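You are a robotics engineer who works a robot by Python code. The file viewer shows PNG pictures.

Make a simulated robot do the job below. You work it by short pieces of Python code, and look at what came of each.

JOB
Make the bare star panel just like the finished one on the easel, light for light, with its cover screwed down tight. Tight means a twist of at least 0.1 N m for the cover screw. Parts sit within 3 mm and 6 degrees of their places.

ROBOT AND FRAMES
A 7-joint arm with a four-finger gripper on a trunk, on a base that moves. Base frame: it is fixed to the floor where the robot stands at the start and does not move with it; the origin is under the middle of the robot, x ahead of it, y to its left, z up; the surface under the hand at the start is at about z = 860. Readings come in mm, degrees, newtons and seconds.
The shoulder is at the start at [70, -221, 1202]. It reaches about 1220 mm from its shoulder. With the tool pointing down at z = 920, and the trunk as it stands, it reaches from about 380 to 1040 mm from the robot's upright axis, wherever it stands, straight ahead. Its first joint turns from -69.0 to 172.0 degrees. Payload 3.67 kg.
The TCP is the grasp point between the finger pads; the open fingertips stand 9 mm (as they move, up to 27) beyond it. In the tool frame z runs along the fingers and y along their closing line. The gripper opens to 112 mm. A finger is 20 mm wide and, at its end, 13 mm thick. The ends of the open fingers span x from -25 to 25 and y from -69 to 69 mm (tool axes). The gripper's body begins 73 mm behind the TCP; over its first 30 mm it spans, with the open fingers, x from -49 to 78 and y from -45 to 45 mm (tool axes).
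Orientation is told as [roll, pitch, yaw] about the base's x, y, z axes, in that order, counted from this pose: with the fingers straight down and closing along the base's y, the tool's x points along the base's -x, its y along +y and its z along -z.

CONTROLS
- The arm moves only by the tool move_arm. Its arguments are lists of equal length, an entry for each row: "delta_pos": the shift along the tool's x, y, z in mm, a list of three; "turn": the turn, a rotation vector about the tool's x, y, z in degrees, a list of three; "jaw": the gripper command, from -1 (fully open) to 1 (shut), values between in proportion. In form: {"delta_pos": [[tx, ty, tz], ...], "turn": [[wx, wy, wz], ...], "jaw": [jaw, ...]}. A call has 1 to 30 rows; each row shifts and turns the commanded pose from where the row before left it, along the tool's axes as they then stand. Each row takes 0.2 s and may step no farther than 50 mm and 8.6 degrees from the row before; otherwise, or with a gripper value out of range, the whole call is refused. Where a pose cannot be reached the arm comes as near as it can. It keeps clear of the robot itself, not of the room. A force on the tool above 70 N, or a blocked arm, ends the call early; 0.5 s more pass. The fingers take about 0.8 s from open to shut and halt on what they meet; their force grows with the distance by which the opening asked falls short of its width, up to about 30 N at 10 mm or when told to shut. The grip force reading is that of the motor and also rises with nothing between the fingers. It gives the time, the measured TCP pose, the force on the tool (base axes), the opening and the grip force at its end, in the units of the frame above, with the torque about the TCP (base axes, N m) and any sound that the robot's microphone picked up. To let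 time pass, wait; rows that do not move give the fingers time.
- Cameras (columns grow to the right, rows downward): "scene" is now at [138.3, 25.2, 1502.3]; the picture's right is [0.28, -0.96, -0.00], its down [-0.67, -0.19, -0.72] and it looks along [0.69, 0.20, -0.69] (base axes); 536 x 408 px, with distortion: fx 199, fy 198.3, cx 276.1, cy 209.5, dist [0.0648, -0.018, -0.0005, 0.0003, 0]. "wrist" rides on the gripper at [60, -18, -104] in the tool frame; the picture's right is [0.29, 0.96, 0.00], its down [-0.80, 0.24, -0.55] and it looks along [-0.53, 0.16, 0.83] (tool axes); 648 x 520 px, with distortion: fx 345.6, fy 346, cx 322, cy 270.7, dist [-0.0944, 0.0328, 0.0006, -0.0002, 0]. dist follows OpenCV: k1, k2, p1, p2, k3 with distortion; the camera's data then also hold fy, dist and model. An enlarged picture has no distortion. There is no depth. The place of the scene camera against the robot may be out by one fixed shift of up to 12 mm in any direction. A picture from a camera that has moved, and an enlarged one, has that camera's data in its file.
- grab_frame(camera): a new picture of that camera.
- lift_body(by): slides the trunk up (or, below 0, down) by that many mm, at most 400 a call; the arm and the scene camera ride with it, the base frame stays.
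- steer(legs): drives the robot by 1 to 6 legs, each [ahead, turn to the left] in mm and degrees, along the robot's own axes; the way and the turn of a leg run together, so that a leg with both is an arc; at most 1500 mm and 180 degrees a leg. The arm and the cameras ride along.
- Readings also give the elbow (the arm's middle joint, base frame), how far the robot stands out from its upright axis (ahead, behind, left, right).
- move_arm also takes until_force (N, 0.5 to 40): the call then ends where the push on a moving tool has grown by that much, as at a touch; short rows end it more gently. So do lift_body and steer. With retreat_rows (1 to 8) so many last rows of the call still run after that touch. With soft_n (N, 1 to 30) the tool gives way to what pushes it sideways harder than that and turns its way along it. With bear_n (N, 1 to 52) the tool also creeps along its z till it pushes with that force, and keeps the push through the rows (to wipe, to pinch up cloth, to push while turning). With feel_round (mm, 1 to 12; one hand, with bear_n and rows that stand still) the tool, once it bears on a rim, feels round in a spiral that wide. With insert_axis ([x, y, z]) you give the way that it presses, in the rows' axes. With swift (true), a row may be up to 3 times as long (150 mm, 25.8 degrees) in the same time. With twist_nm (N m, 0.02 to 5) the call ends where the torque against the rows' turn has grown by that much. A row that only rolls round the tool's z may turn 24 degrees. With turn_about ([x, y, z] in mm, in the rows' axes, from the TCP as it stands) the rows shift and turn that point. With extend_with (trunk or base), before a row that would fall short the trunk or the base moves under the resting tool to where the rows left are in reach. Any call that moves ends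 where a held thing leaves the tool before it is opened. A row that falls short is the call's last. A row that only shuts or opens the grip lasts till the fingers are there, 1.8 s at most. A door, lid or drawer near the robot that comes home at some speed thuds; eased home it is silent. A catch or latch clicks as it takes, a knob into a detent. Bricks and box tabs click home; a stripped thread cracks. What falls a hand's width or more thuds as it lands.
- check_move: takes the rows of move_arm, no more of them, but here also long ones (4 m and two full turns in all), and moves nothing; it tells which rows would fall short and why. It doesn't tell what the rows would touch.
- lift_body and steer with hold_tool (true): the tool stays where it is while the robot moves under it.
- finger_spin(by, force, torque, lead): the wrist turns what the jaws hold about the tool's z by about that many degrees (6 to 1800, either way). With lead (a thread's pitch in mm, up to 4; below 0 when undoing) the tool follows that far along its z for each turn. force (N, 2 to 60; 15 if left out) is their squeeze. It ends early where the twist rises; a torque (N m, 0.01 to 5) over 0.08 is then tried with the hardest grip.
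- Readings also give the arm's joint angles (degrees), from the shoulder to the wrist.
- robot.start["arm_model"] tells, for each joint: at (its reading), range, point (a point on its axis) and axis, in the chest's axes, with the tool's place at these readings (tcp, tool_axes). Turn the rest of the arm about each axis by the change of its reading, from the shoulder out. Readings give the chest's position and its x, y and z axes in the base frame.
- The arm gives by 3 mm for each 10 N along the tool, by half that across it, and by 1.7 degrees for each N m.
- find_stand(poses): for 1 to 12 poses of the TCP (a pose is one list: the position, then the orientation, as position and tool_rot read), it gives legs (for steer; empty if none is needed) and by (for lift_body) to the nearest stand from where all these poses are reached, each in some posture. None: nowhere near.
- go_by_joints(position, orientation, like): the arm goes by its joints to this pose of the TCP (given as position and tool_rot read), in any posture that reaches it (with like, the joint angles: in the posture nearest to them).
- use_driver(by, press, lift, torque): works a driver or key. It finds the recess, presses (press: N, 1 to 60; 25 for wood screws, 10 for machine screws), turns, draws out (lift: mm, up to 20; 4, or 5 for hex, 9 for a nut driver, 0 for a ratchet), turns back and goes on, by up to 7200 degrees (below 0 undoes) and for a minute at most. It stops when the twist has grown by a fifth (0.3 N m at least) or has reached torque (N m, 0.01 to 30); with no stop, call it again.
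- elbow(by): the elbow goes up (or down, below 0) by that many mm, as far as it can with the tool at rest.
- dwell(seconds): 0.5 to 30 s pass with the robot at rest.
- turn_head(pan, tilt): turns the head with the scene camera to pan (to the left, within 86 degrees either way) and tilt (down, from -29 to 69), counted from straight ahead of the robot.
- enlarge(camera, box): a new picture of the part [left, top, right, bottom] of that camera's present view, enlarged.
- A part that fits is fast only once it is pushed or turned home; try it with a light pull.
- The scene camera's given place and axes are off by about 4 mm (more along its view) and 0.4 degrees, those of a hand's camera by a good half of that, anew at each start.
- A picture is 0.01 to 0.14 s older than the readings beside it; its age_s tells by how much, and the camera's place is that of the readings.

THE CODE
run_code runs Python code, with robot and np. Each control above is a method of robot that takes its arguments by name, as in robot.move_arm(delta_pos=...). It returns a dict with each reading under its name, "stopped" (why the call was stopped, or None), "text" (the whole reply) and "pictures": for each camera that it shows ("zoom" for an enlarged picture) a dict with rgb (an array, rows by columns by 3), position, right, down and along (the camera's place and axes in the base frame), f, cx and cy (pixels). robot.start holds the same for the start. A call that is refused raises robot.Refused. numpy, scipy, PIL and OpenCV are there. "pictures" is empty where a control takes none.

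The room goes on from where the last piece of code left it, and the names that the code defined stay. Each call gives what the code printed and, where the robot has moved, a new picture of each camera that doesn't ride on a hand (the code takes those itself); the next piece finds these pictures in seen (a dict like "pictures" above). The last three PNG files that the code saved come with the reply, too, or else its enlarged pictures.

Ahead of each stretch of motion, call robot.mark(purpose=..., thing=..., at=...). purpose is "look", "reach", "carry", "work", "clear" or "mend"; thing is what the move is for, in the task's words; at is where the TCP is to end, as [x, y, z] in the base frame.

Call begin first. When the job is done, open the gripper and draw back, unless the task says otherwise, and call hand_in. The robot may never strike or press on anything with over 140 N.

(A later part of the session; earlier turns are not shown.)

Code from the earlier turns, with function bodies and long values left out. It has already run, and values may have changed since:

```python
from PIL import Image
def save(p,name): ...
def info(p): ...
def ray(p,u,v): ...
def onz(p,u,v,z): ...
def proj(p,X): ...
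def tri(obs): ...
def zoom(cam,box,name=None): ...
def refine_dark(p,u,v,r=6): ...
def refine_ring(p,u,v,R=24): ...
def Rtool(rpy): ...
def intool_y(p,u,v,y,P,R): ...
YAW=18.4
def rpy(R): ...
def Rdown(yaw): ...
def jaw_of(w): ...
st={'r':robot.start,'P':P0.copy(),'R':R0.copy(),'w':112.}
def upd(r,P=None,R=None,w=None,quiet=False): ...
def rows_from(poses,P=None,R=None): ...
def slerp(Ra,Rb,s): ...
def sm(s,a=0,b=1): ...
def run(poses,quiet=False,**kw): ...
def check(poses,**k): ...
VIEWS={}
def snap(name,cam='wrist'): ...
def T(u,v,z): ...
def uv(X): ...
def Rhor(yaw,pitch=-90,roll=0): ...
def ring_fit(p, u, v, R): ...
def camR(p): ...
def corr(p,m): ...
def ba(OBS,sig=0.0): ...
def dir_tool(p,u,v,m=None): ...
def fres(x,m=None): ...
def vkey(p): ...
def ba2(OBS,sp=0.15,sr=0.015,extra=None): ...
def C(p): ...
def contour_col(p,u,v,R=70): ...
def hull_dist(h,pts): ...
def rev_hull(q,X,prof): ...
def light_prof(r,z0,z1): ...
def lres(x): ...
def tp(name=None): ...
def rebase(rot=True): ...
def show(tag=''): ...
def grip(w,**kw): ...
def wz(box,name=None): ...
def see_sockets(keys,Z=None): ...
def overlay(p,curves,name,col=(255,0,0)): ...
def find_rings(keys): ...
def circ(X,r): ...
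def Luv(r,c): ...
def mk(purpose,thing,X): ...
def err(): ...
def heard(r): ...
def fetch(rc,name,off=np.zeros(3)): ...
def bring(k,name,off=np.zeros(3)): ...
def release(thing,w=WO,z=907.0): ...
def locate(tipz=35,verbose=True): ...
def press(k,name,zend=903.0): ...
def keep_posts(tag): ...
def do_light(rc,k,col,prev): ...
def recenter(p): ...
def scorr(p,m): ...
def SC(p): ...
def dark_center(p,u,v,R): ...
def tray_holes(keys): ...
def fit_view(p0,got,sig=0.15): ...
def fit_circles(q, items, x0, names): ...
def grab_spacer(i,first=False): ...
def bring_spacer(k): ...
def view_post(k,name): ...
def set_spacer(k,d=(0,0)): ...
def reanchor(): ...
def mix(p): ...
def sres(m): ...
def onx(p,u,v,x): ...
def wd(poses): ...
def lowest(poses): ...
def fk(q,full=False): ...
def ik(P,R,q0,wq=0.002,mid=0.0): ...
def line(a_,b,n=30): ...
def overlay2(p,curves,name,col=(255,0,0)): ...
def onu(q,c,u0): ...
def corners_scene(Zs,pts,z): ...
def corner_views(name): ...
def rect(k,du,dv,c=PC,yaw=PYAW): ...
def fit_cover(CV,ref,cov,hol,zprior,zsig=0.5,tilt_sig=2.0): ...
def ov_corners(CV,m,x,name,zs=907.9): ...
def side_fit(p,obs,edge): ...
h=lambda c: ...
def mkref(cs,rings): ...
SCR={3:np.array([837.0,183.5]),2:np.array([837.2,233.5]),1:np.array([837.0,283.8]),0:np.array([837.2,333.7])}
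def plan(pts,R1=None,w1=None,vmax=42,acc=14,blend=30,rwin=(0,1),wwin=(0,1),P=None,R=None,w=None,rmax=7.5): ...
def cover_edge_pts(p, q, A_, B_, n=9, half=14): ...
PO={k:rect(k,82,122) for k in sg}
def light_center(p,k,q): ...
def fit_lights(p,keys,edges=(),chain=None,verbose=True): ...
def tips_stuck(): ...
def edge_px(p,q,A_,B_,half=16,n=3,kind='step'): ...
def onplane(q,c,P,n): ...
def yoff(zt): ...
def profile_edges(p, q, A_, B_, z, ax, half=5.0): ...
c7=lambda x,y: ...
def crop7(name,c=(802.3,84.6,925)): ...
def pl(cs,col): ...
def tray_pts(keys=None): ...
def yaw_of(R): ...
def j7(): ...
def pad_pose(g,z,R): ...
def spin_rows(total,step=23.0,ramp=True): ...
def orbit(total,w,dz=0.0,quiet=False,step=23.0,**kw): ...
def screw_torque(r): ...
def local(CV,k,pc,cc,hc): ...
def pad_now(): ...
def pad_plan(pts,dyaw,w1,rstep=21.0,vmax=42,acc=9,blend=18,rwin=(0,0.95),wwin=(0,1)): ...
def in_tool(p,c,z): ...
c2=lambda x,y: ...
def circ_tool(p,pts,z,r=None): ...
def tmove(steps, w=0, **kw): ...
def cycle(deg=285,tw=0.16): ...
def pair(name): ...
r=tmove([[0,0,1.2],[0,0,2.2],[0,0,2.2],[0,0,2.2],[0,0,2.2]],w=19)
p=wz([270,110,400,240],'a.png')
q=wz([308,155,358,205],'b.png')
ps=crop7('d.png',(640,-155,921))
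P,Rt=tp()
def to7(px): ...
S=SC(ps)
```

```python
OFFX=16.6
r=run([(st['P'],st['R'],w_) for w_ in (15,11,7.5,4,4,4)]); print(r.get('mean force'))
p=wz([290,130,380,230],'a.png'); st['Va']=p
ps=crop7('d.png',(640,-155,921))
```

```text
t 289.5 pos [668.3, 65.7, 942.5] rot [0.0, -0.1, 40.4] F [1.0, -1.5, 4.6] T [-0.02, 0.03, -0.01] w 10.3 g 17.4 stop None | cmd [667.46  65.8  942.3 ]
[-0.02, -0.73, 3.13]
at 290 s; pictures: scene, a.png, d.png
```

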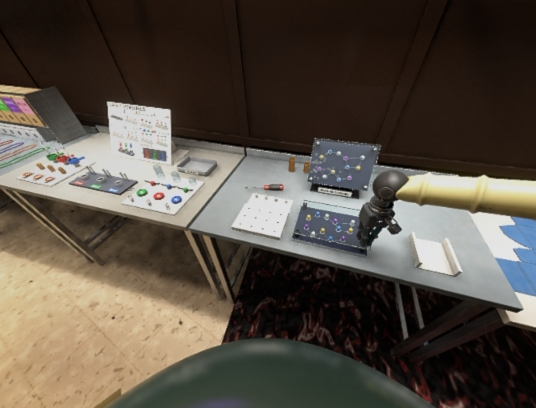

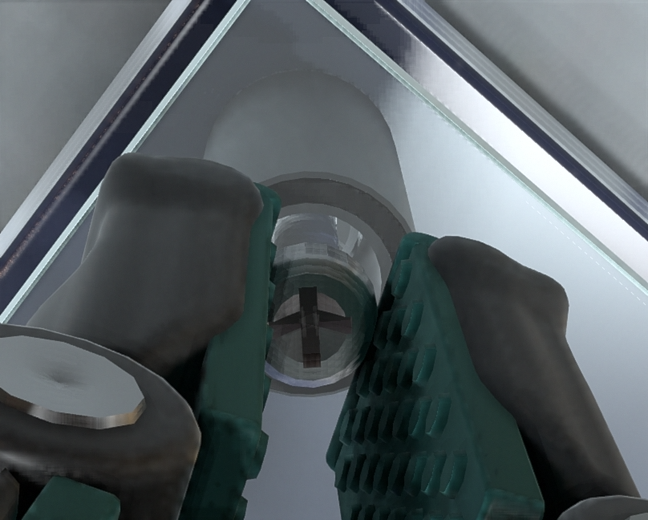

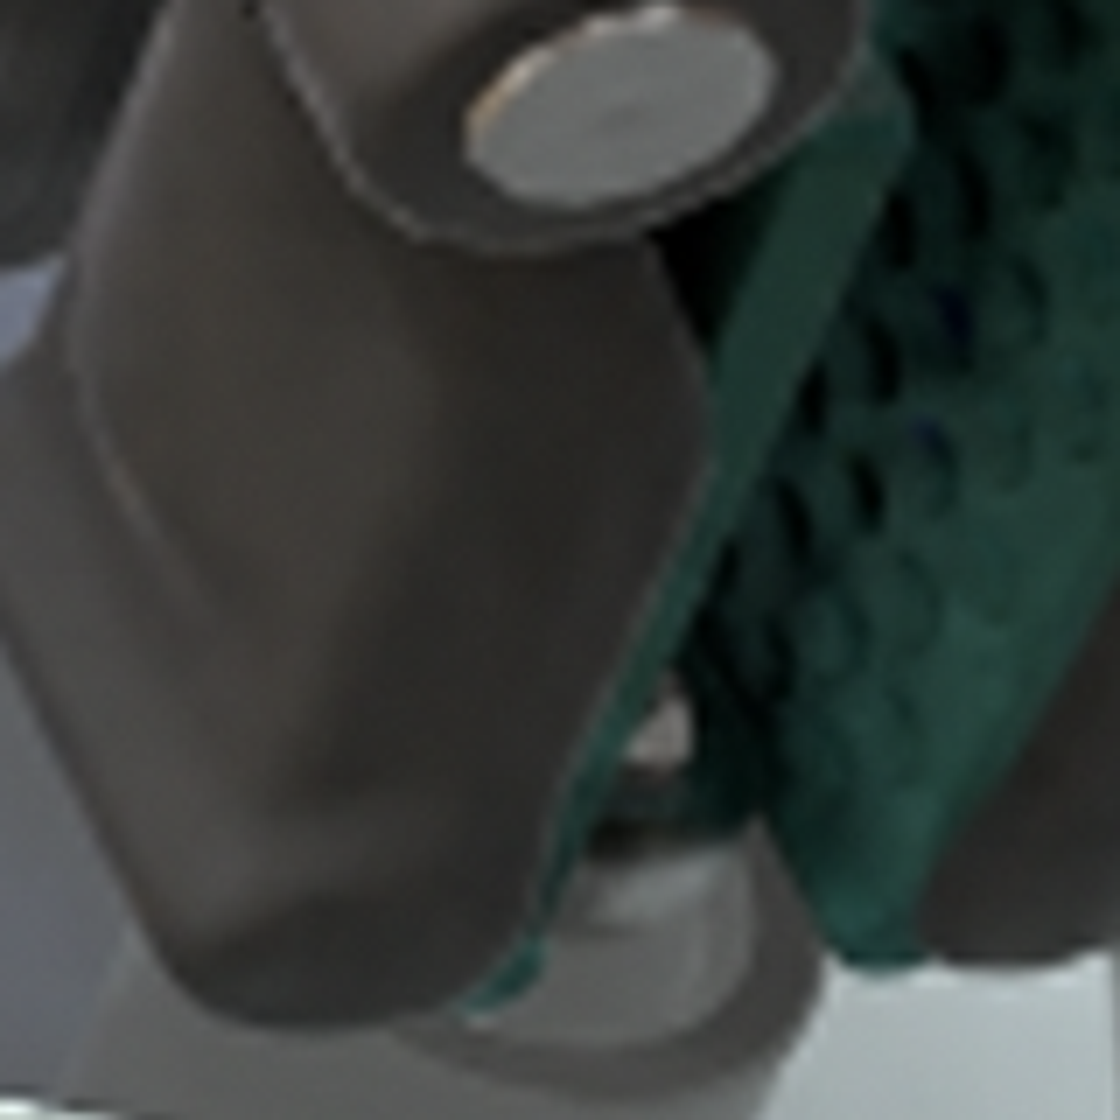

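```python
r=run([(st['P']+[0,0,0.9],st['R'],w_) for w_ in (4,4,4)]); print(r.get('mean force'))
if 9<r['gripper_width']<12:
    r=orbit(285,4,swift=True,step=14,twist_nm=0.16); print(r['text'][:600]); print(screw_torque(r))
    st['Vb']=wz([290,130,380,230]); st['Vopen']=st['Va']; pair('c.png')
```

```text
t 290.2 pos [668.3, 65.7, 942.5] rot [0.0, -0.1, 40.4] F [1.3, -2.7, 1.1] T [-0.07, -0.04, 0.04] w 10.3 g 17.7 stop None | cmd [667.46  65.8  943.2 ]
[0.98, -1.65, 0.96]
t 296.5 pos [648.6, 70.3, 942.1] rot [-0.2, -0.1, 115.4] F [1.6, 2.1, 1.7] T [0.02, -0.02, 0.09] w 10.3 g 18.8 stop None | cmd [647.7   70.03 943.2 ]
time_s: 296.5
position: [648.6, 70.3, 942.1]
tool_rot: [-0.2, -0.1, 115.4]
wrist_force: [1.6, 2.1, 1.7]
torque: [0.02, -0.02, 0.09]
gripper_width: 10.3
grasp_force: 18.8
joint angles: [109.6, 42.8, 60.4, 118.5, 95.4, 69.1, 153.8]
elbow: [605.1, -380.2, 1325.3]
joints allow a turn about the tool's z of: [20.0, -320.0]
trunk travel left (down, up): [-655.0, 185.0]
robot x, y, heading: [2.1, -1.9, 18.2]
stands out: [694.0, 280.0, 300.0, 643.0]
chest position: [0.0, -0.7, 1211.6]
chest axes: [[0.95, 0.3124, -0.0003], [-0.3124, 0.95, 0.0002], [0.0004, -0.0001, 1.0]]
head pan, tilt: [16.1, 43.9]
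0.05105479518813136
at 296 s; pictures: scene, c.png
```

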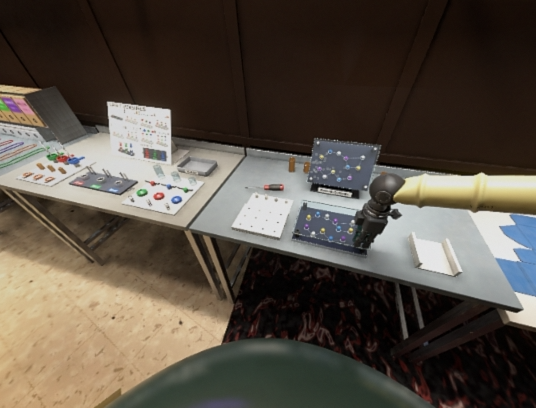

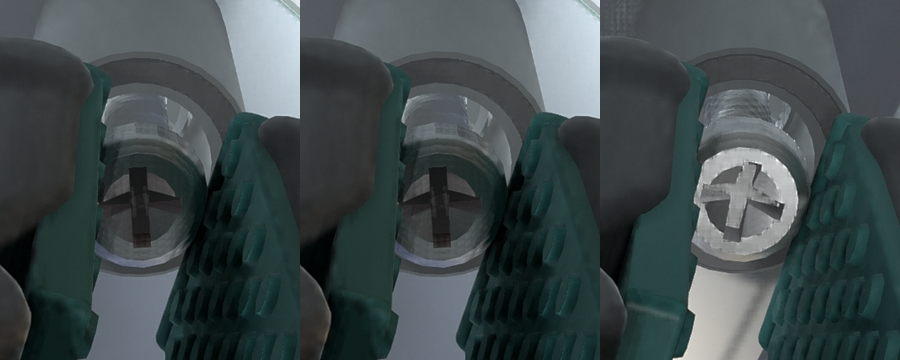

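```python
r=robot.grab_frame(camera='wrist'); print(r.keys())
def still(n=8):
    Fs=[];Ts=[]
    for i in range(n):
        r=robot.grab_frame(camera='wrist')
        if 'torque' not in r: r=robot.dwell(seconds=0.5)
        Fs.append(r['wrist_force']);Ts.append(r['torque'])
    F=np.mean(Fs,0);Tq=np.mean(Ts,0); R_=Rtool(r['tool_rot'])
    ts=float((Tq-np.cross(R_[:,0]*OFFX/1000,F))[2])
    print('t',r.get('time_s'),'F',F.round(2),'T',Tq.round(3),'sd',np.std(Ts,0).round(3),'screw torque',round(ts,3)); return F,Tq,ts
still(6)
q=wz([308,155,358,205],'b.png')
Image.fromarray(np.clip(q['rgb'].astype(float)*1.3,0,255).astype(np.uint8)).resize((q['rgb'].shape[1]*2,q['rgb'].shape[0]*2),Image.BICUBIC).save('b.png')
```

```text
dict_keys(['stopped', 'text', 'taken', 'pictures'])
t 299.5 F [1.73 2.3  0.27] T [ 0.06 -0.03  0.07] sd [0.02 0.02 0.02] screw torque 0.023
at 300 s; pictures: scene, b.png
```

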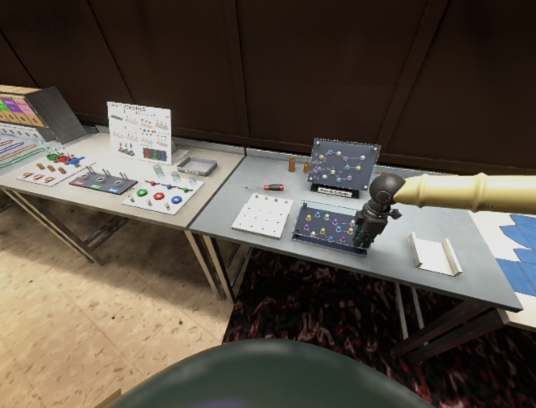

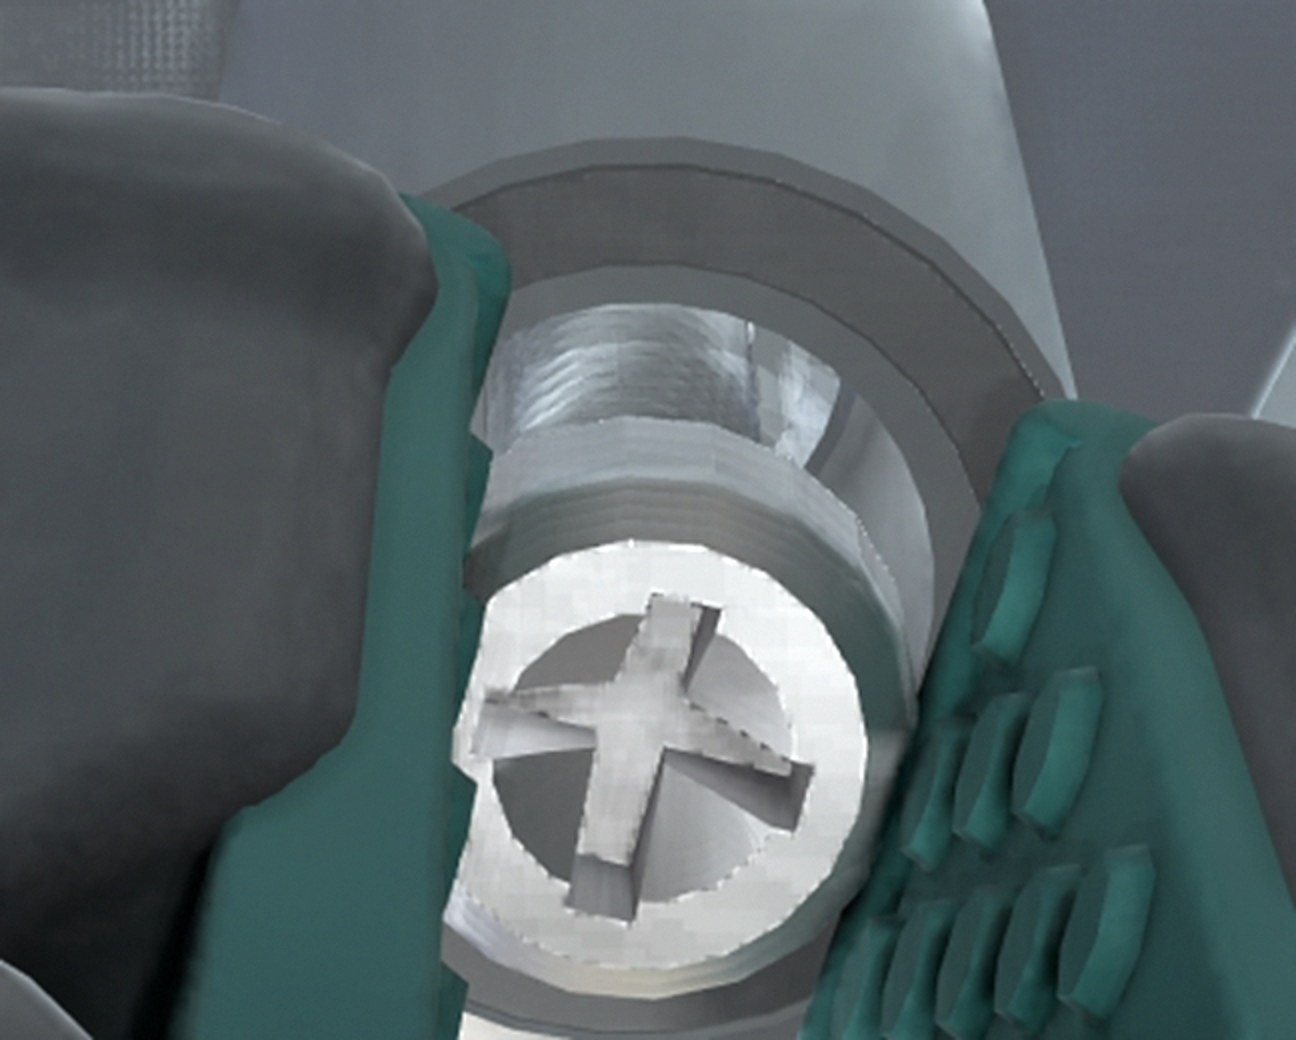

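```python
st['Va']=wz([290,130,380,230])
r=orbit(16,4,step=8,twist_nm=0.2); print(screw_torque(r))
st['Vb']=wz([290,130,380,230]); pair('c.png')
```

```text
t 300.8 pos [652.6, 71.2, 942.9] rot [0.1, -0.1, 99.4] F [2.8, -0.8, 0.5] T [0.0, -0.03, 0.04] w 10.7 g 17.7 stop None | cmd [652.11  71.42 943.2 ]
-0.003686838753978225
at 301 s; pictures: scene, c.png
```

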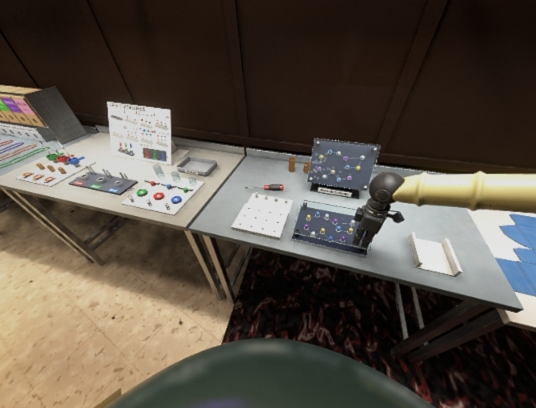

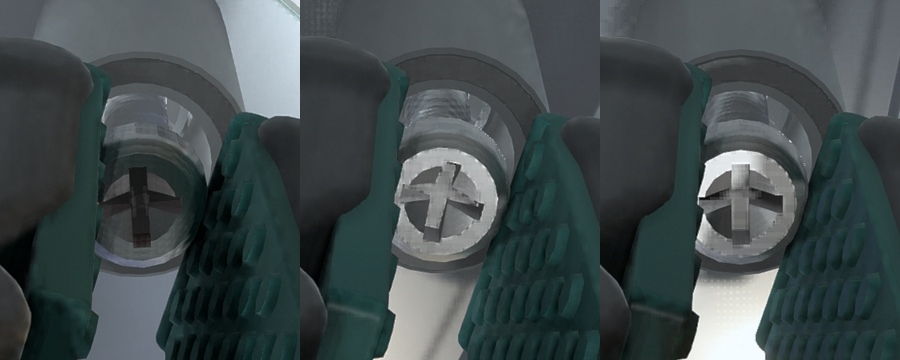

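```python
r=grip(17,quiet=True)
r=orbit(-130,17,swift=True)
st['Vopen']=wz([290,130,380,230])
r=run([(st['P']-[0,0,0.8],st['R'],w_) for w_ in (14,10.5,7,3.5,0,0,0)]); print(r.get('mean force'))
st['Va']=wz([290,130,380,230]); st['Vb']=st['Va']; pair('c.png')
```

```text
t 303.3 pos [643.8, 41.8, 942.1] rot [-0.2, 0.0, -130.6] F [-0.4, -0.1, 0.4] T [0.07, 0.0, 0.0] w 16.5 g 0.1 stop None | cmd [644.02  42.44 943.2 ]
t 305.1 pos [644.6, 40.5, 941.8] rot [0.0, 0.2, -130.8] F [1.4, -2.7, 1.2] T [0.0, -0.06, 0.02] w 10.2 g 29.6 stop None | cmd [644.02  42.44 942.4 ]
[0.78, -1.95, 1.03]
at 305 s; pictures: scene, c.png
```

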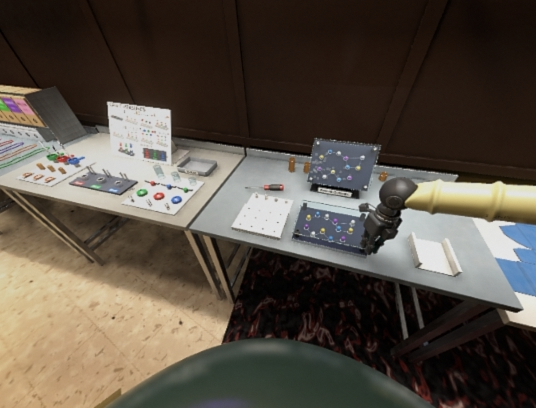

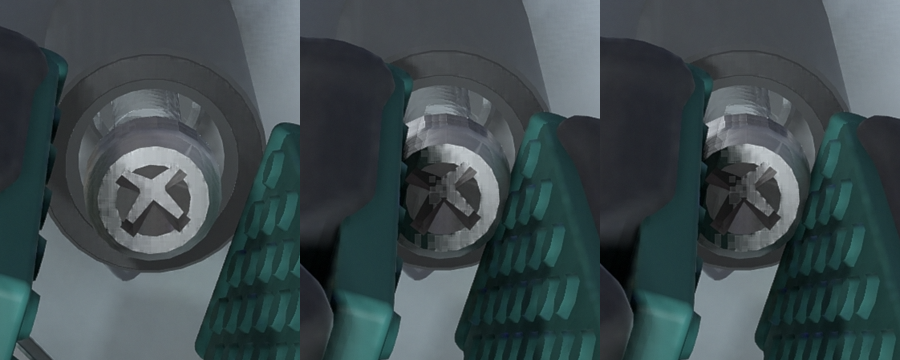

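```python
def cross_ang(p):
    return None
y0=st['r']['tool_rot'][2]
r=orbit(32,0,step=4,twist_nm=0.11); print(r['text'][:420]); print('turned',y0-r['tool_rot'][2],'screw torque',screw_torque(r))
st['Vb']=wz([290,130,380,230]); pair('c.png')
```

```text
t 307.0 pos [642.7, 42.6, 942.3] rot [-0.2, 0.0, -141.7] F [-0.6, -0.7, -4.0] T [-0.06, 0.1, 0.04] w 10.2 g 29.8 stop stopped in row 4: the torque grew by the amount asked; the commanded pose is now the measured one | cmd [642.7  42.6 942.3]
time_s: 307.0
position: [642.7, 42.6, 942.3]
tool_rot: [-0.2, 0.0, -141.7]
wrist_force: [-0.6, -0.7, -4.0]
torque: [-0.06, 0.1, 0.04]
gripper_width: 10.2
grasp_force: 29.8
joint angles: [108.6, 46.4, 61.8, 120.7, 93.9, 71.1, 50.4]
elbow: [594.8, -411.3, 1314.0]
joints allow a turn about the tool's z of: [120.0, -220.0]
trunk travel left (down, up): [-656.0, 184.0]
robot x, y, heading: [2.1, -1.9, 18.2]
stands out: [7
turned 10.899999999999977 screw torque 0.04294610226891482
at 307 s; pictures: scene, c.png
```

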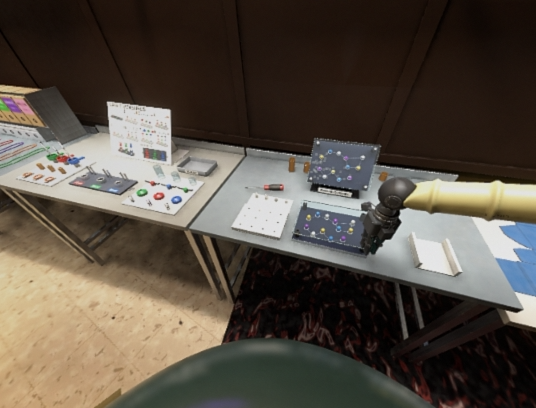

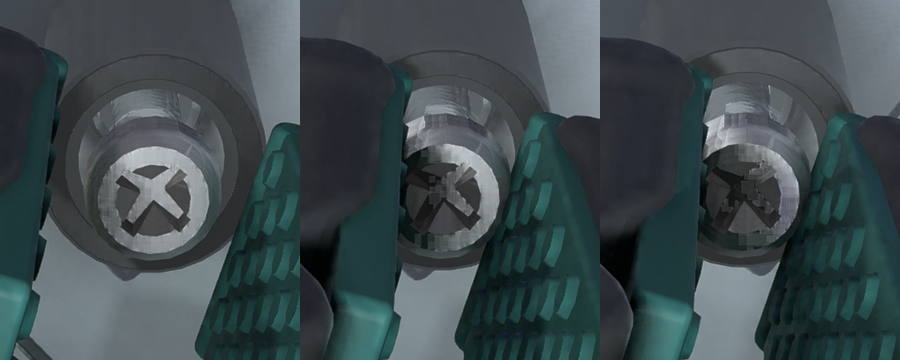

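```python
r=tmove([[0,0,1.7],[0,0,1.7],[0,0,1.7]]); print(r['mean force'])
st['Va']=wz([290,130,380,230])
y0=st['r']['tool_rot'][2]
r=orbit(36,0,step=4,twist_nm=0.16); print('turned',y0-r['tool_rot'][2],'screw torque',screw_torque(r))
st['Vb']=wz([290,130,380,230]); pair('c.png')
```

```text
t 307.7 pos [642.7, 42.7, 942.2] rot [-0.1, 0.1, -141.7] F [-1.3, -3.2, 0.0] T [-0.07, 0.02, 0.0] w 10.2 g 29.9 stop None | cmd [642.7  42.6 940.6]
[-0.15, -1.46, -3.44]
t 311.2 pos [638.4, 53.5, 941.9] rot [0.2, 0.1, -177.6] F [-0.4, 0.9, -2.1] T [0.07, 0.09, 0.07] w 10.2 g 30.2 stop None | cmd [639.14  52.23 940.63]
turned 35.900000000000006 screw torque 0.0547950737360176
at 311 s; pictures: scene, c.png
```

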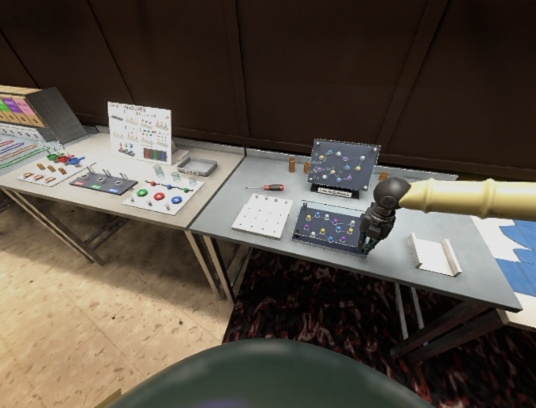

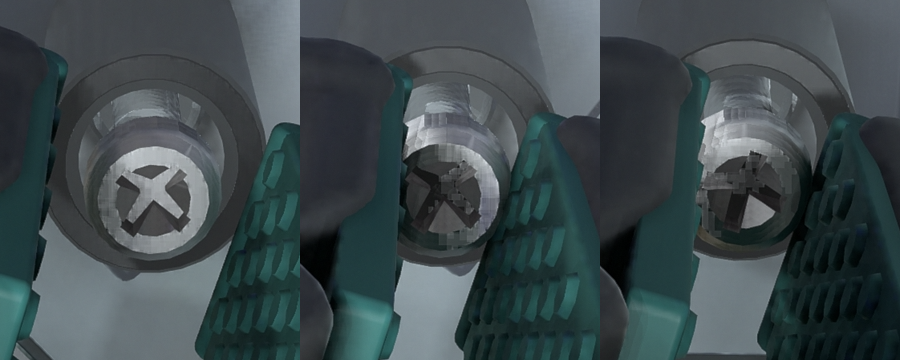

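```python
ps=[zoom('scene',[238,170,294,204]) for i in range(3)]
im=np.mean([p['rgb'].astype(float) for p in ps],0).astype(np.uint8)
Image.fromarray(im).resize((im.shape[1]*2,im.shape[0]*2),Image.BICUBIC).save('a.png'); DRV=ps[0]
Image.fromarray(np.clip(np.hstack([st[k]['rgb'][230:400,230:400] for k in ('Vopen','Va','Vb')]).astype(float)*1.8,0,255).astype(np.uint8)).resize((1530,510),Image.BICUBIC).save('c.png')
print(im.shape, list(VIEWS.keys()))
```

```text
(408, 536, 3) ['w0', 'w1', 'w2', 'w3', 'w4', 'w5', 'w6', 'w7', 'w8', 'w9', 'w10', 'w11', 'w12', 'w13', 'w14', 'w15', 'w16', 'w17', 'w18', 'w19', 'w20', 'w21', 'w22', 'w23', 'w24', 'w25', 'w26', 'w27', 'w28', 'w29', 'w30']
at 311 s; pictures: a.png, c.png
```

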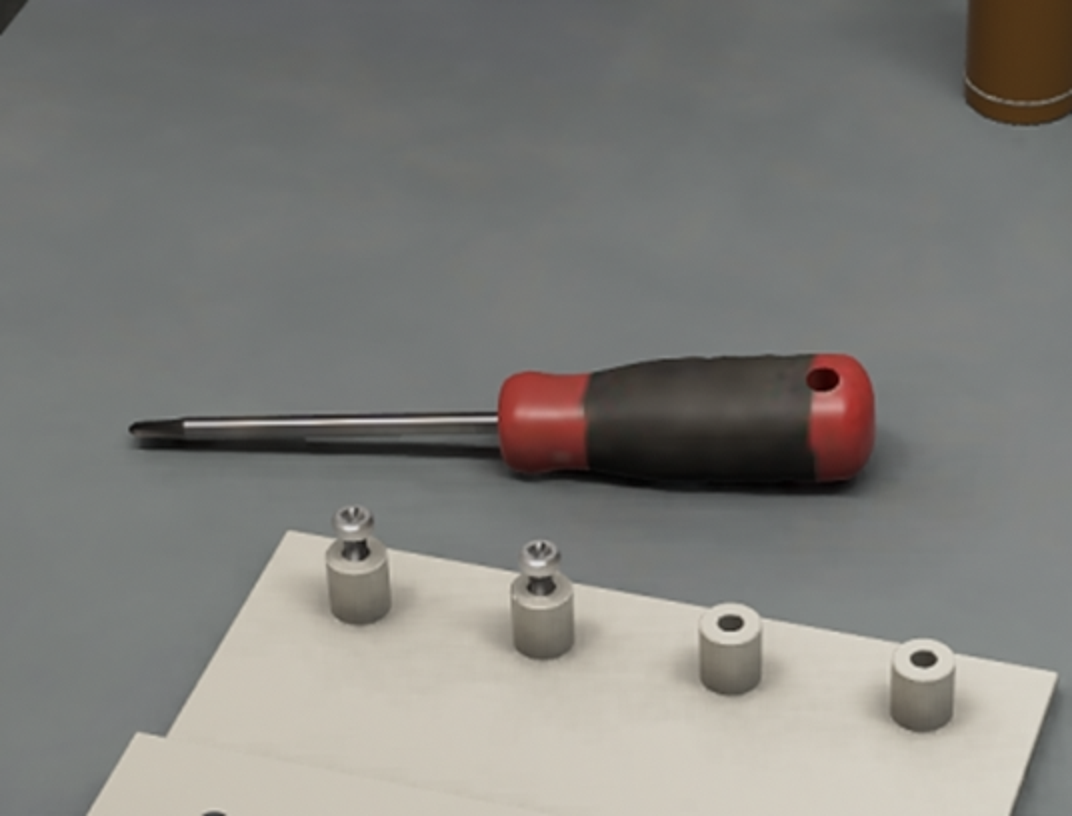

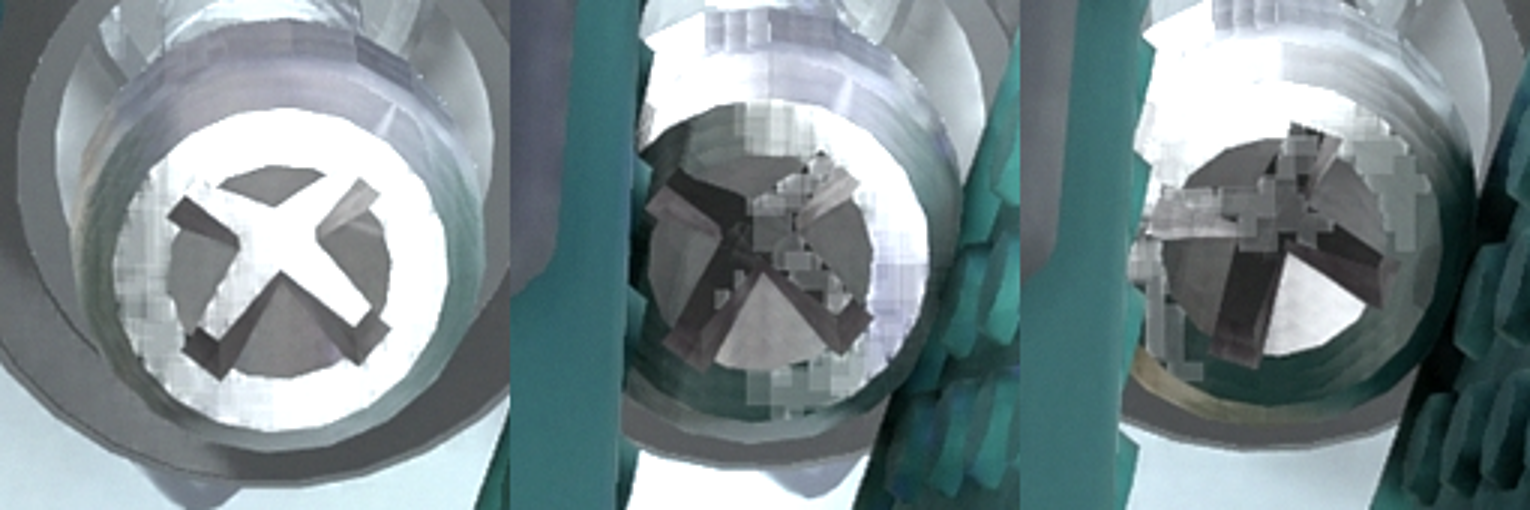

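```python
mk('clear','cover screw',st['P'])
r=grip(20)
p=wz([290,130,380,230],'a.png'); NRV=p; print(p['P'],rpy(p['R']))
```

```text
t 311.7 pos [638.1, 52.7, 942.7] rot [0.2, 0.0, -177.7] F [0.0, -0.3, -0.9] T [0.04, 0.0, 0.02] w 19.6 g 0.0 stop None | cmd [639.14  52.23 940.63]
[637.96  54.2  942.37] [   0.09    0.05 -177.47]
at 312 s; pictures: scene, a.png
```

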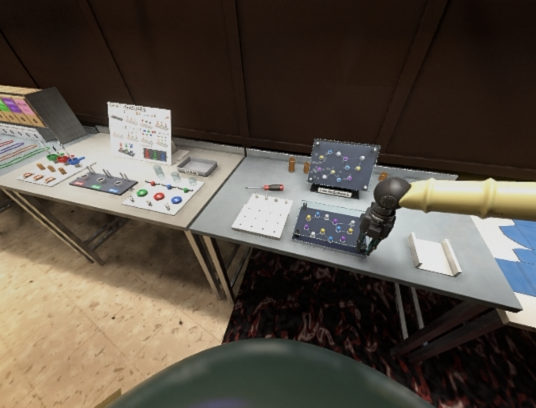

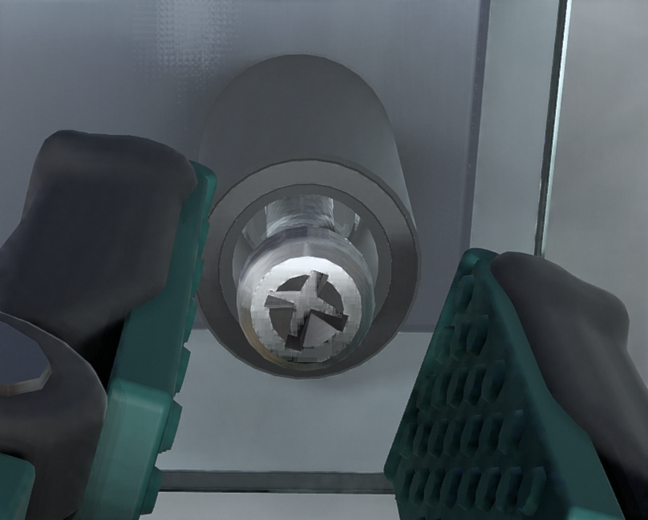

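```python
reanchor(); st['P'][2]=944.0
OFFX=15.0
g=SCR[1]; pp=uv(pad_now())
dy=(YAW-yaw_of(st['R']))%360; print(dy,pp)
ps=pad_plan([T(pp[0],pp[1],970),T(*g,970),T(*g,934)],dy,20,rwin=(0.05,0.92)); print(len(ps))
mk('reach','cover screw',pad_pose(g,915.6,Rdown(YAW)))
r=run(ps,swift=True)
Mn,dv=fit_view(*tray_pts()); print(dv)
p=wz([270,130,390,270],'a.png'); print(r['joint angles'])
```

```text
195.98464576706382 [ 636.7  -154.81  944.01]
18
t 316.5 pos [720.5, 536.4, 936.6] rot [0.4, -0.2, 18.2] F [-0.2, -0.1, 0.7] T [0.01, 0.0, 0.02] w 19.6 g 0.2 stop None | cmd [718.86 538.22 934.  ]
  n 0 read-chain [ 1.46 -0.88  0.73] seen-chain [ 0.63 -0.38  0.36] rms 0.57
[ 0.71 -0.16  0.36]
[91.8, -8.7, 78.1, 51.6, 99.0, 81.2, -120.6]
at 317 s; pictures: scene, a.png
```

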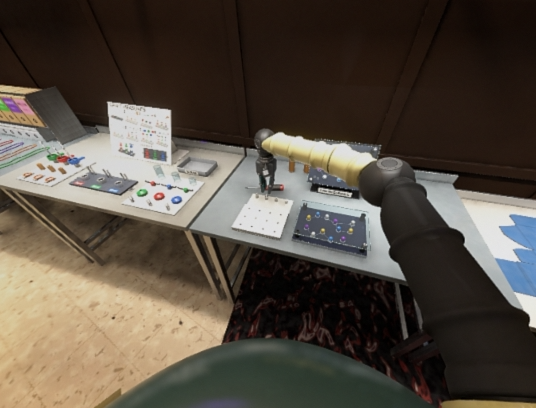

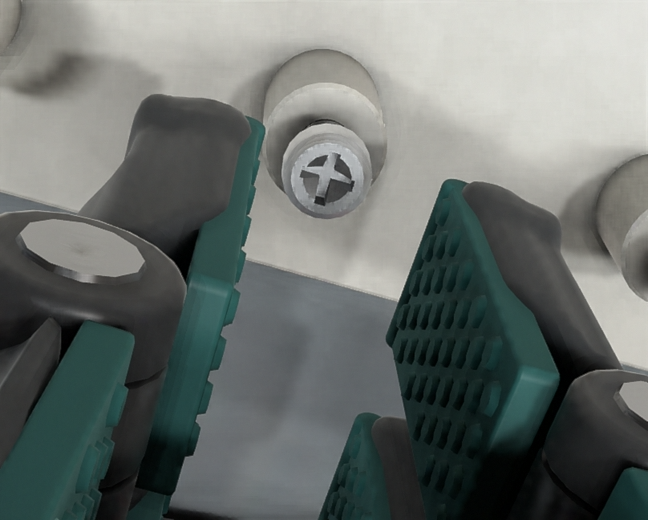

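```python
def big(p,name,gain=1.0):
    Image.fromarray(np.clip(p['rgb'].astype(float)*gain,0,255).astype(np.uint8)).resize((p['rgb'].shape[1]*2,p['rgb'].shape[0]*2),Image.BICUBIC).save(name)
q=wz([312,138,352,192]); big(q,'b.png')
ps=crop7('d.png',(*g,900))
P,Rt=tp(); S=SC(ps)
for nm,X in (('R x25',(24.8,10.5,27)),('R x5',(4.9,10.5,27)),('L x25',(24.8,-10.7,27)),('L x5',(4.9,-10.7,27))):
    print(nm,np.round(to7(proj(S,P+Rt@np.array(X))),0))
print(uv(P))
save(robot.grab_frame(camera='wrist')['pictures']['wrist'],'a.png')
```

```text
R x25 [296. 587.]
R x5 [446. 305.]
L x25 [773. 678.]
L x5 [917. 393.]
[853.27 282.73 934.72]
at 317 s; pictures: b.png, d.png, a.png
```

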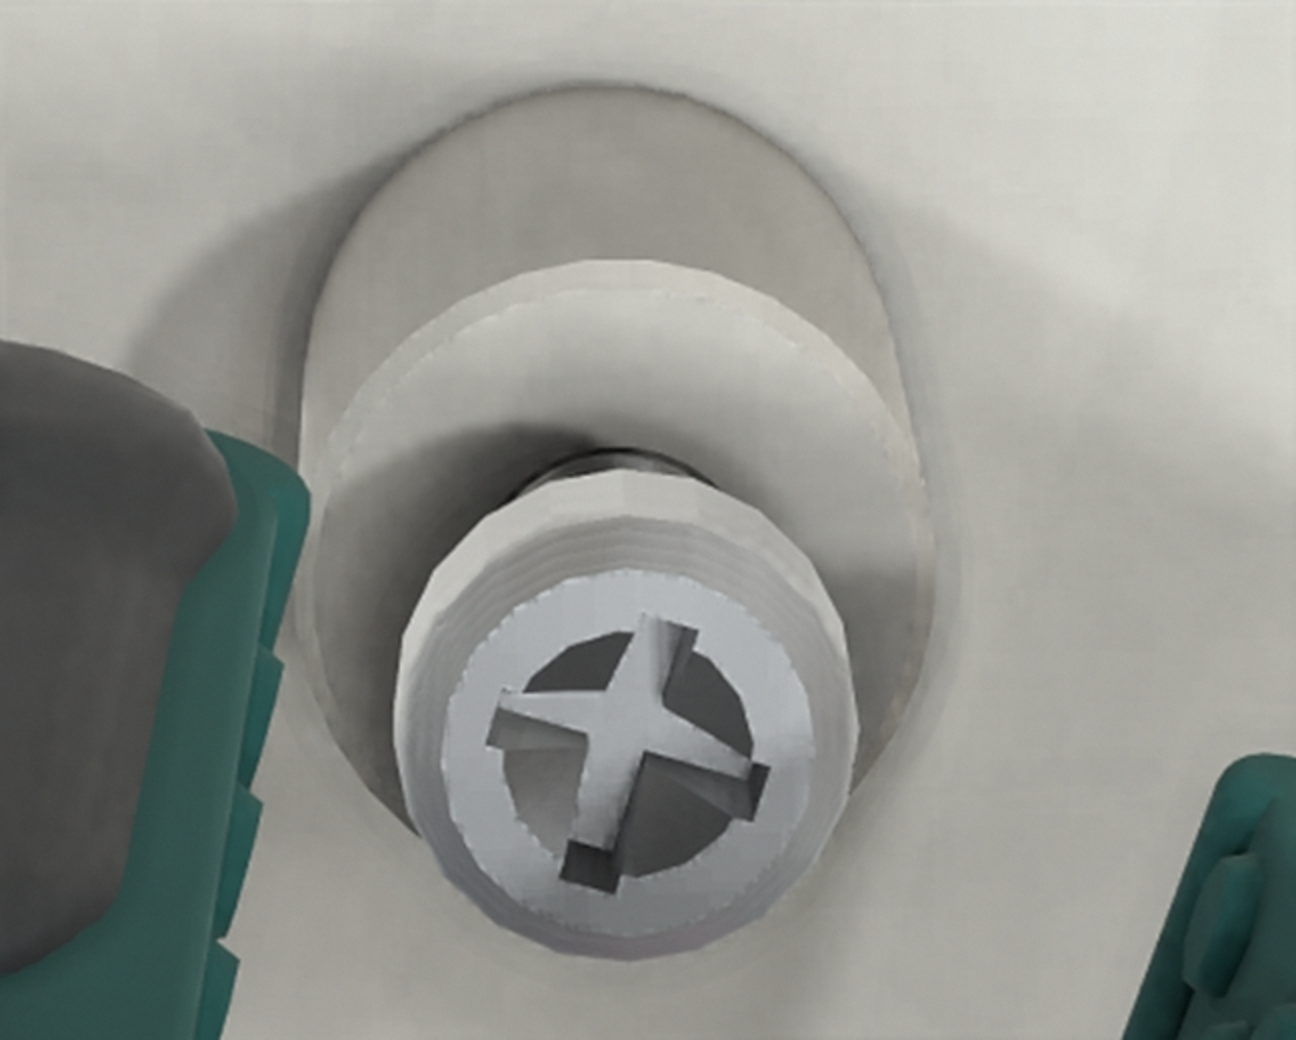

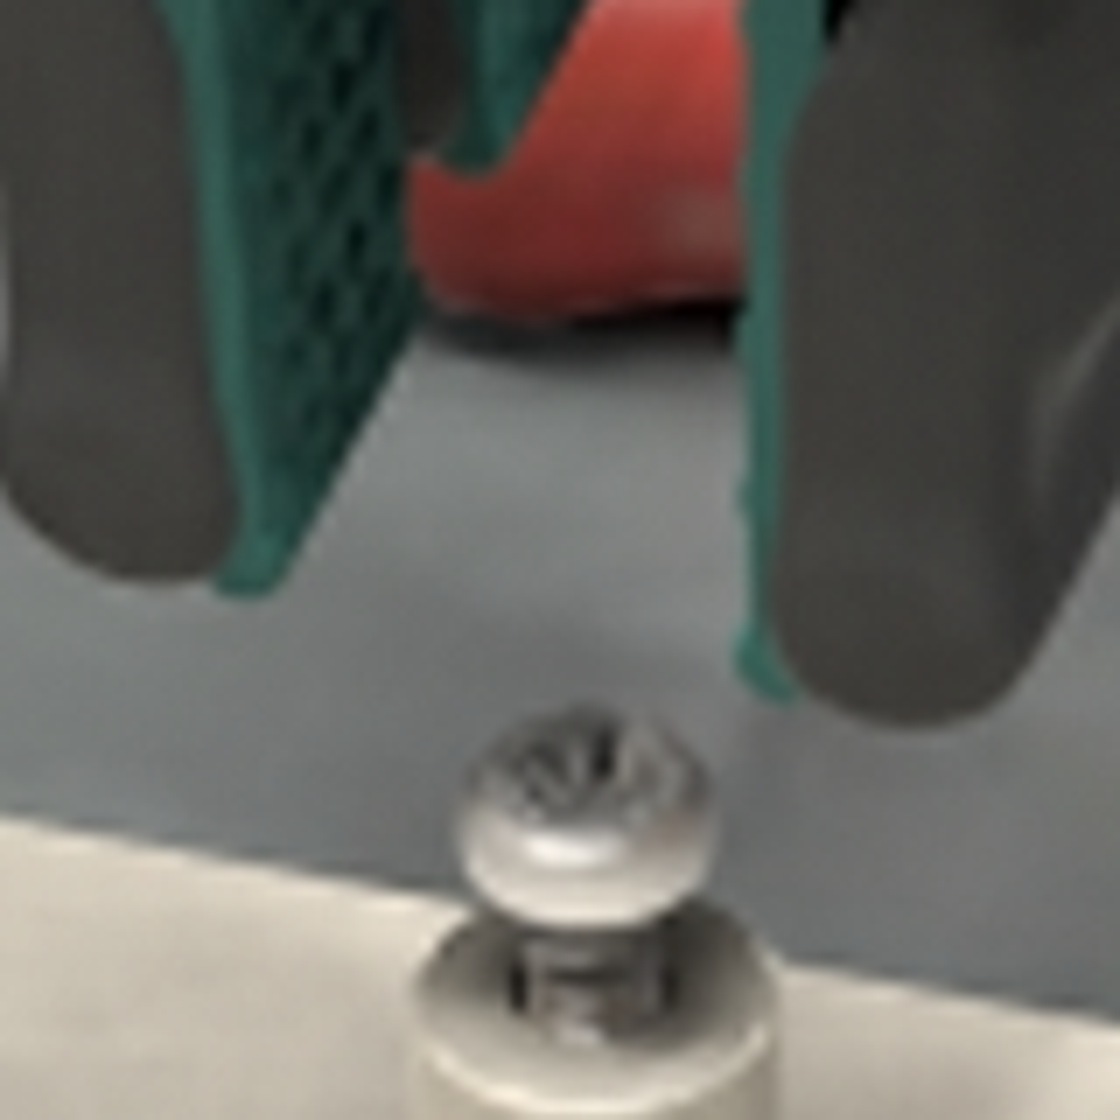

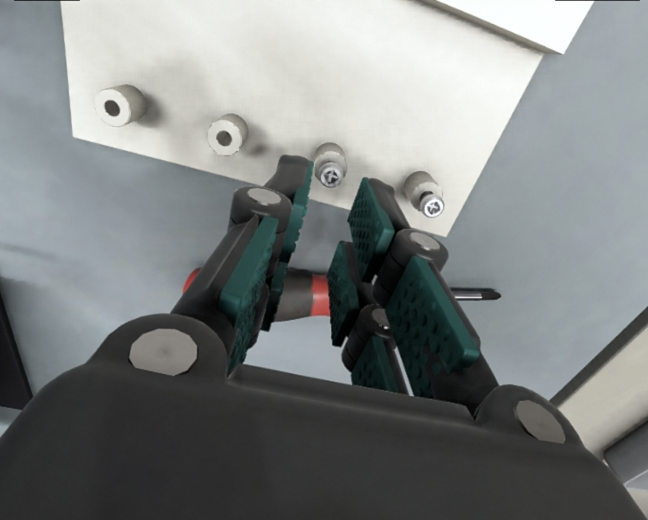

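```python
for z in (40,41,42,43,44):
    X=in_tool(q,c2(628,753),z); print(z,X.round(2),np.round(np.array(to7(proj(S,P+Rt@X)))+[-16,2],0))
print('holder',[(z,circ_tool(q,[c2(300,570),c2(935,570),c2(620,260),c2(400,345),c2(845,350)],z).round(2)) for z in (52,53,54,55)])
DV1=[wz([440,270,520,330],'a.png'),wz([170,250,340,340],'b.png')]
```

```text
40 [17.2  -0.56 40.  ] [594. 764.]
41 [16.9  -0.44 41.  ] [595. 777.]
42 [16.59 -0.31 42.  ] [595. 790.]
43 [16.28 -0.19 43.  ] [595. 803.]
44 [15.97 -0.07 44.  ] [595. 816.]
holder [(52, array([17.44, -0.63,  7.82])), (53, array([17.16, -0.51,  7.87])), (54, array([16.87, -0.4 ,  7.91])), (55, array([16.59, -0.29,  7.96]))]
at 317 s; pictures: a.png, b.png
```

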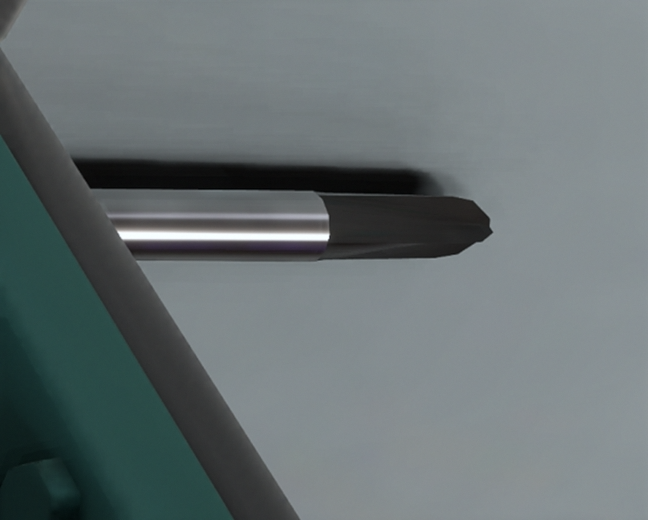

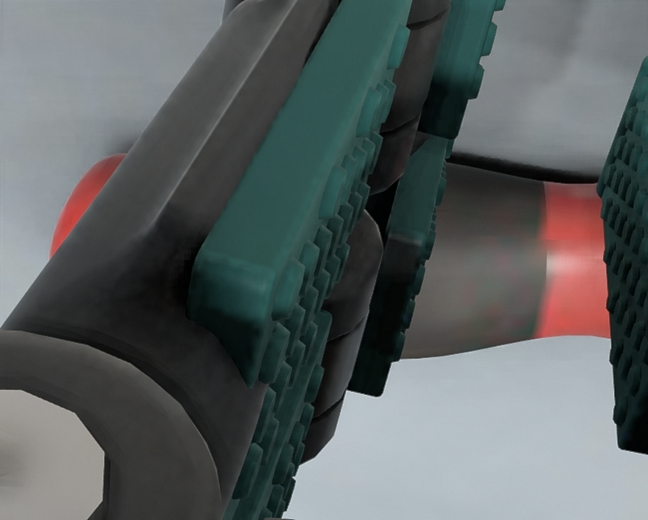

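```python
print(rpy(Rt), st['r']['tool_rot'])
st['P']=T(*g,892.5)-st['R']@np.array([16.75,-0.4,41.5]); print(uv(st['P']))
mk('reach','cover screw',pad_pose(g,915.4,Rdown(YAW)))
ps=plan([pad_pose(g,927,Rdown(YAW)),pad_pose(g,915.4,Rdown(YAW))],w1=17,vmax=7,acc=4,blend=5)
r=run(ps)
r=run([(st['P'],st['R'],w_) for w_ in (12,0)])
q=wz([312,140,356,200]); big(q,'b.png')
```

```text
[ 0.3  -0.31 18.38] [0.4, -0.2, 18.2]
[853.75 284.2  934.  ]
t 318.4 pos [720.7, 536.8, 916.0] rot [0.3, -0.1, 18.2] F [0.1, 0.8, 0.2] T [-0.02, 0.0, 0.04] w 17.2 g 0.4 stop None | cmd [718.86 538.22 915.4 ]
t 319.2 pos [719.9, 535.8, 917.5] rot [0.3, -0.1, 18.2] F [-0.4, -0.5, 0.3] T [0.01, -0.01, 0.01] w 10.9 g 29.5 stop None | cmd [718.86 538.22 915.4 ]
at 319 s; pictures: scene, b.png
```

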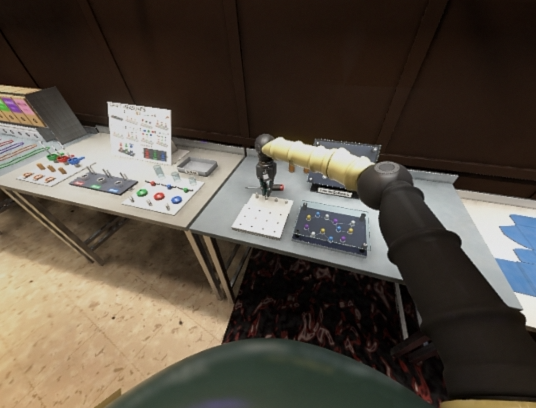

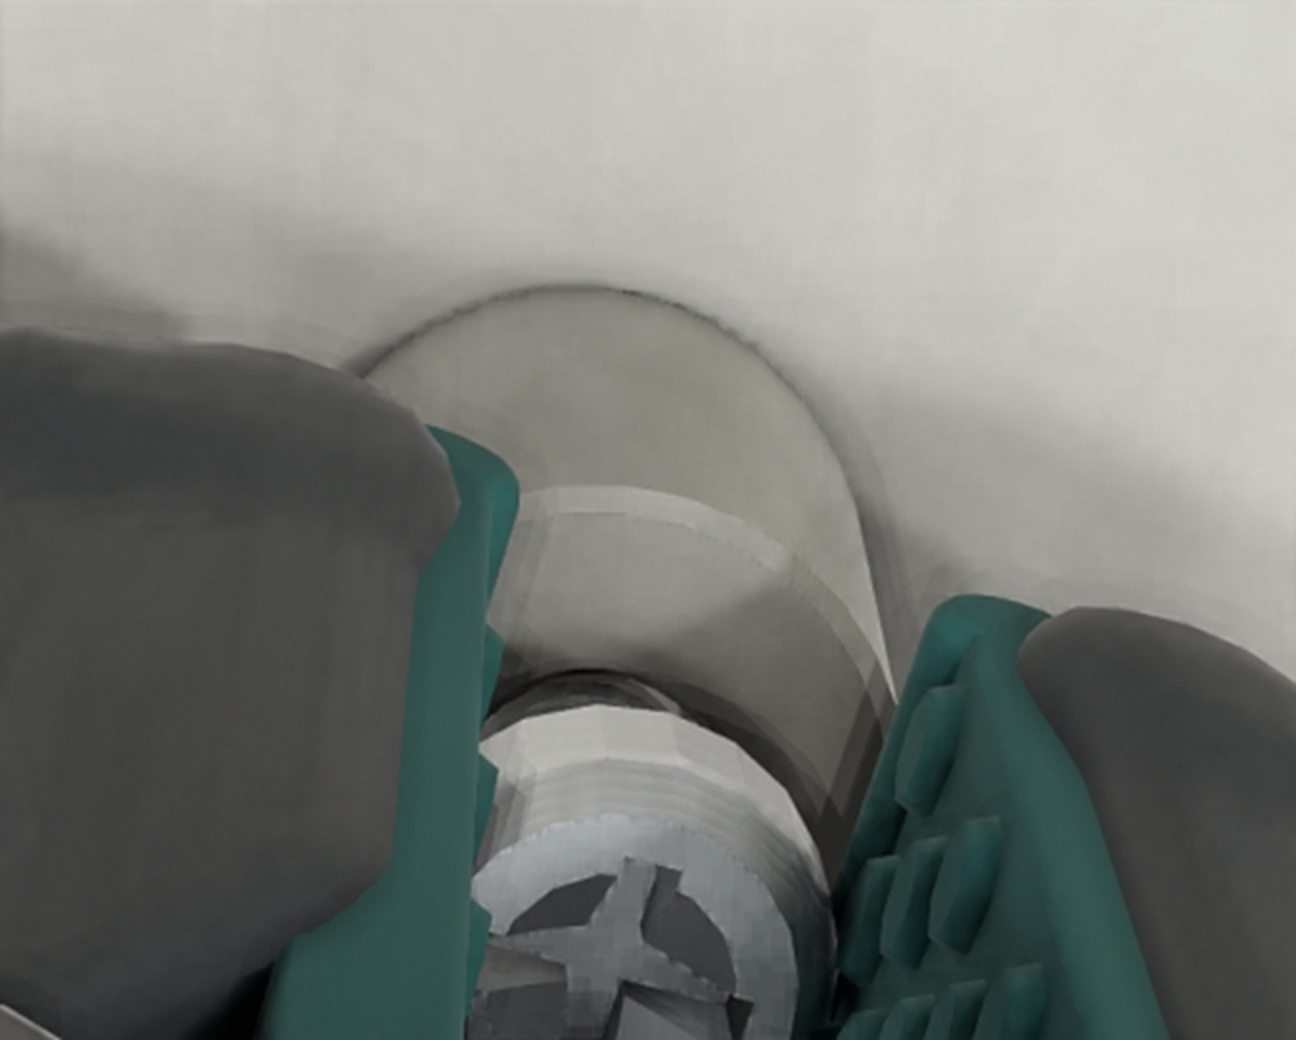

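```python
q=wz([312,160,356,200]); print(in_tool(q,(300,260),23))
pp=uv(pad_now())[:2]; hole=PO['FR']
mk('carry','cover screw',pad_pose(hole,945,Rdown(YAW+22)))
ps=pad_plan([T(*pp,990),T(*hole,990),T(*hole,976)],22,0,rstep=7,blend=14,rwin=(0.25,0.9)); print(len(ps))
r=run(ps)
q=wz([318,145,352,192]); big(q,'b.png',1.4)
ps7=crop7('d.png',(*hole,925))
```

```text
[21.47 -1.85 23.  ]
17
t 323.1 pos [822.8, 113.8, 975.0] rot [0.2, -0.3, 40.2] F [-0.2, 0.1, -0.1] T [0.02, 0.02, -0.03] w 10.9 g 29.7 stop None | cmd [823.59 116.69 976.  ]
at 323 s; pictures: scene, b.png, d.png
```

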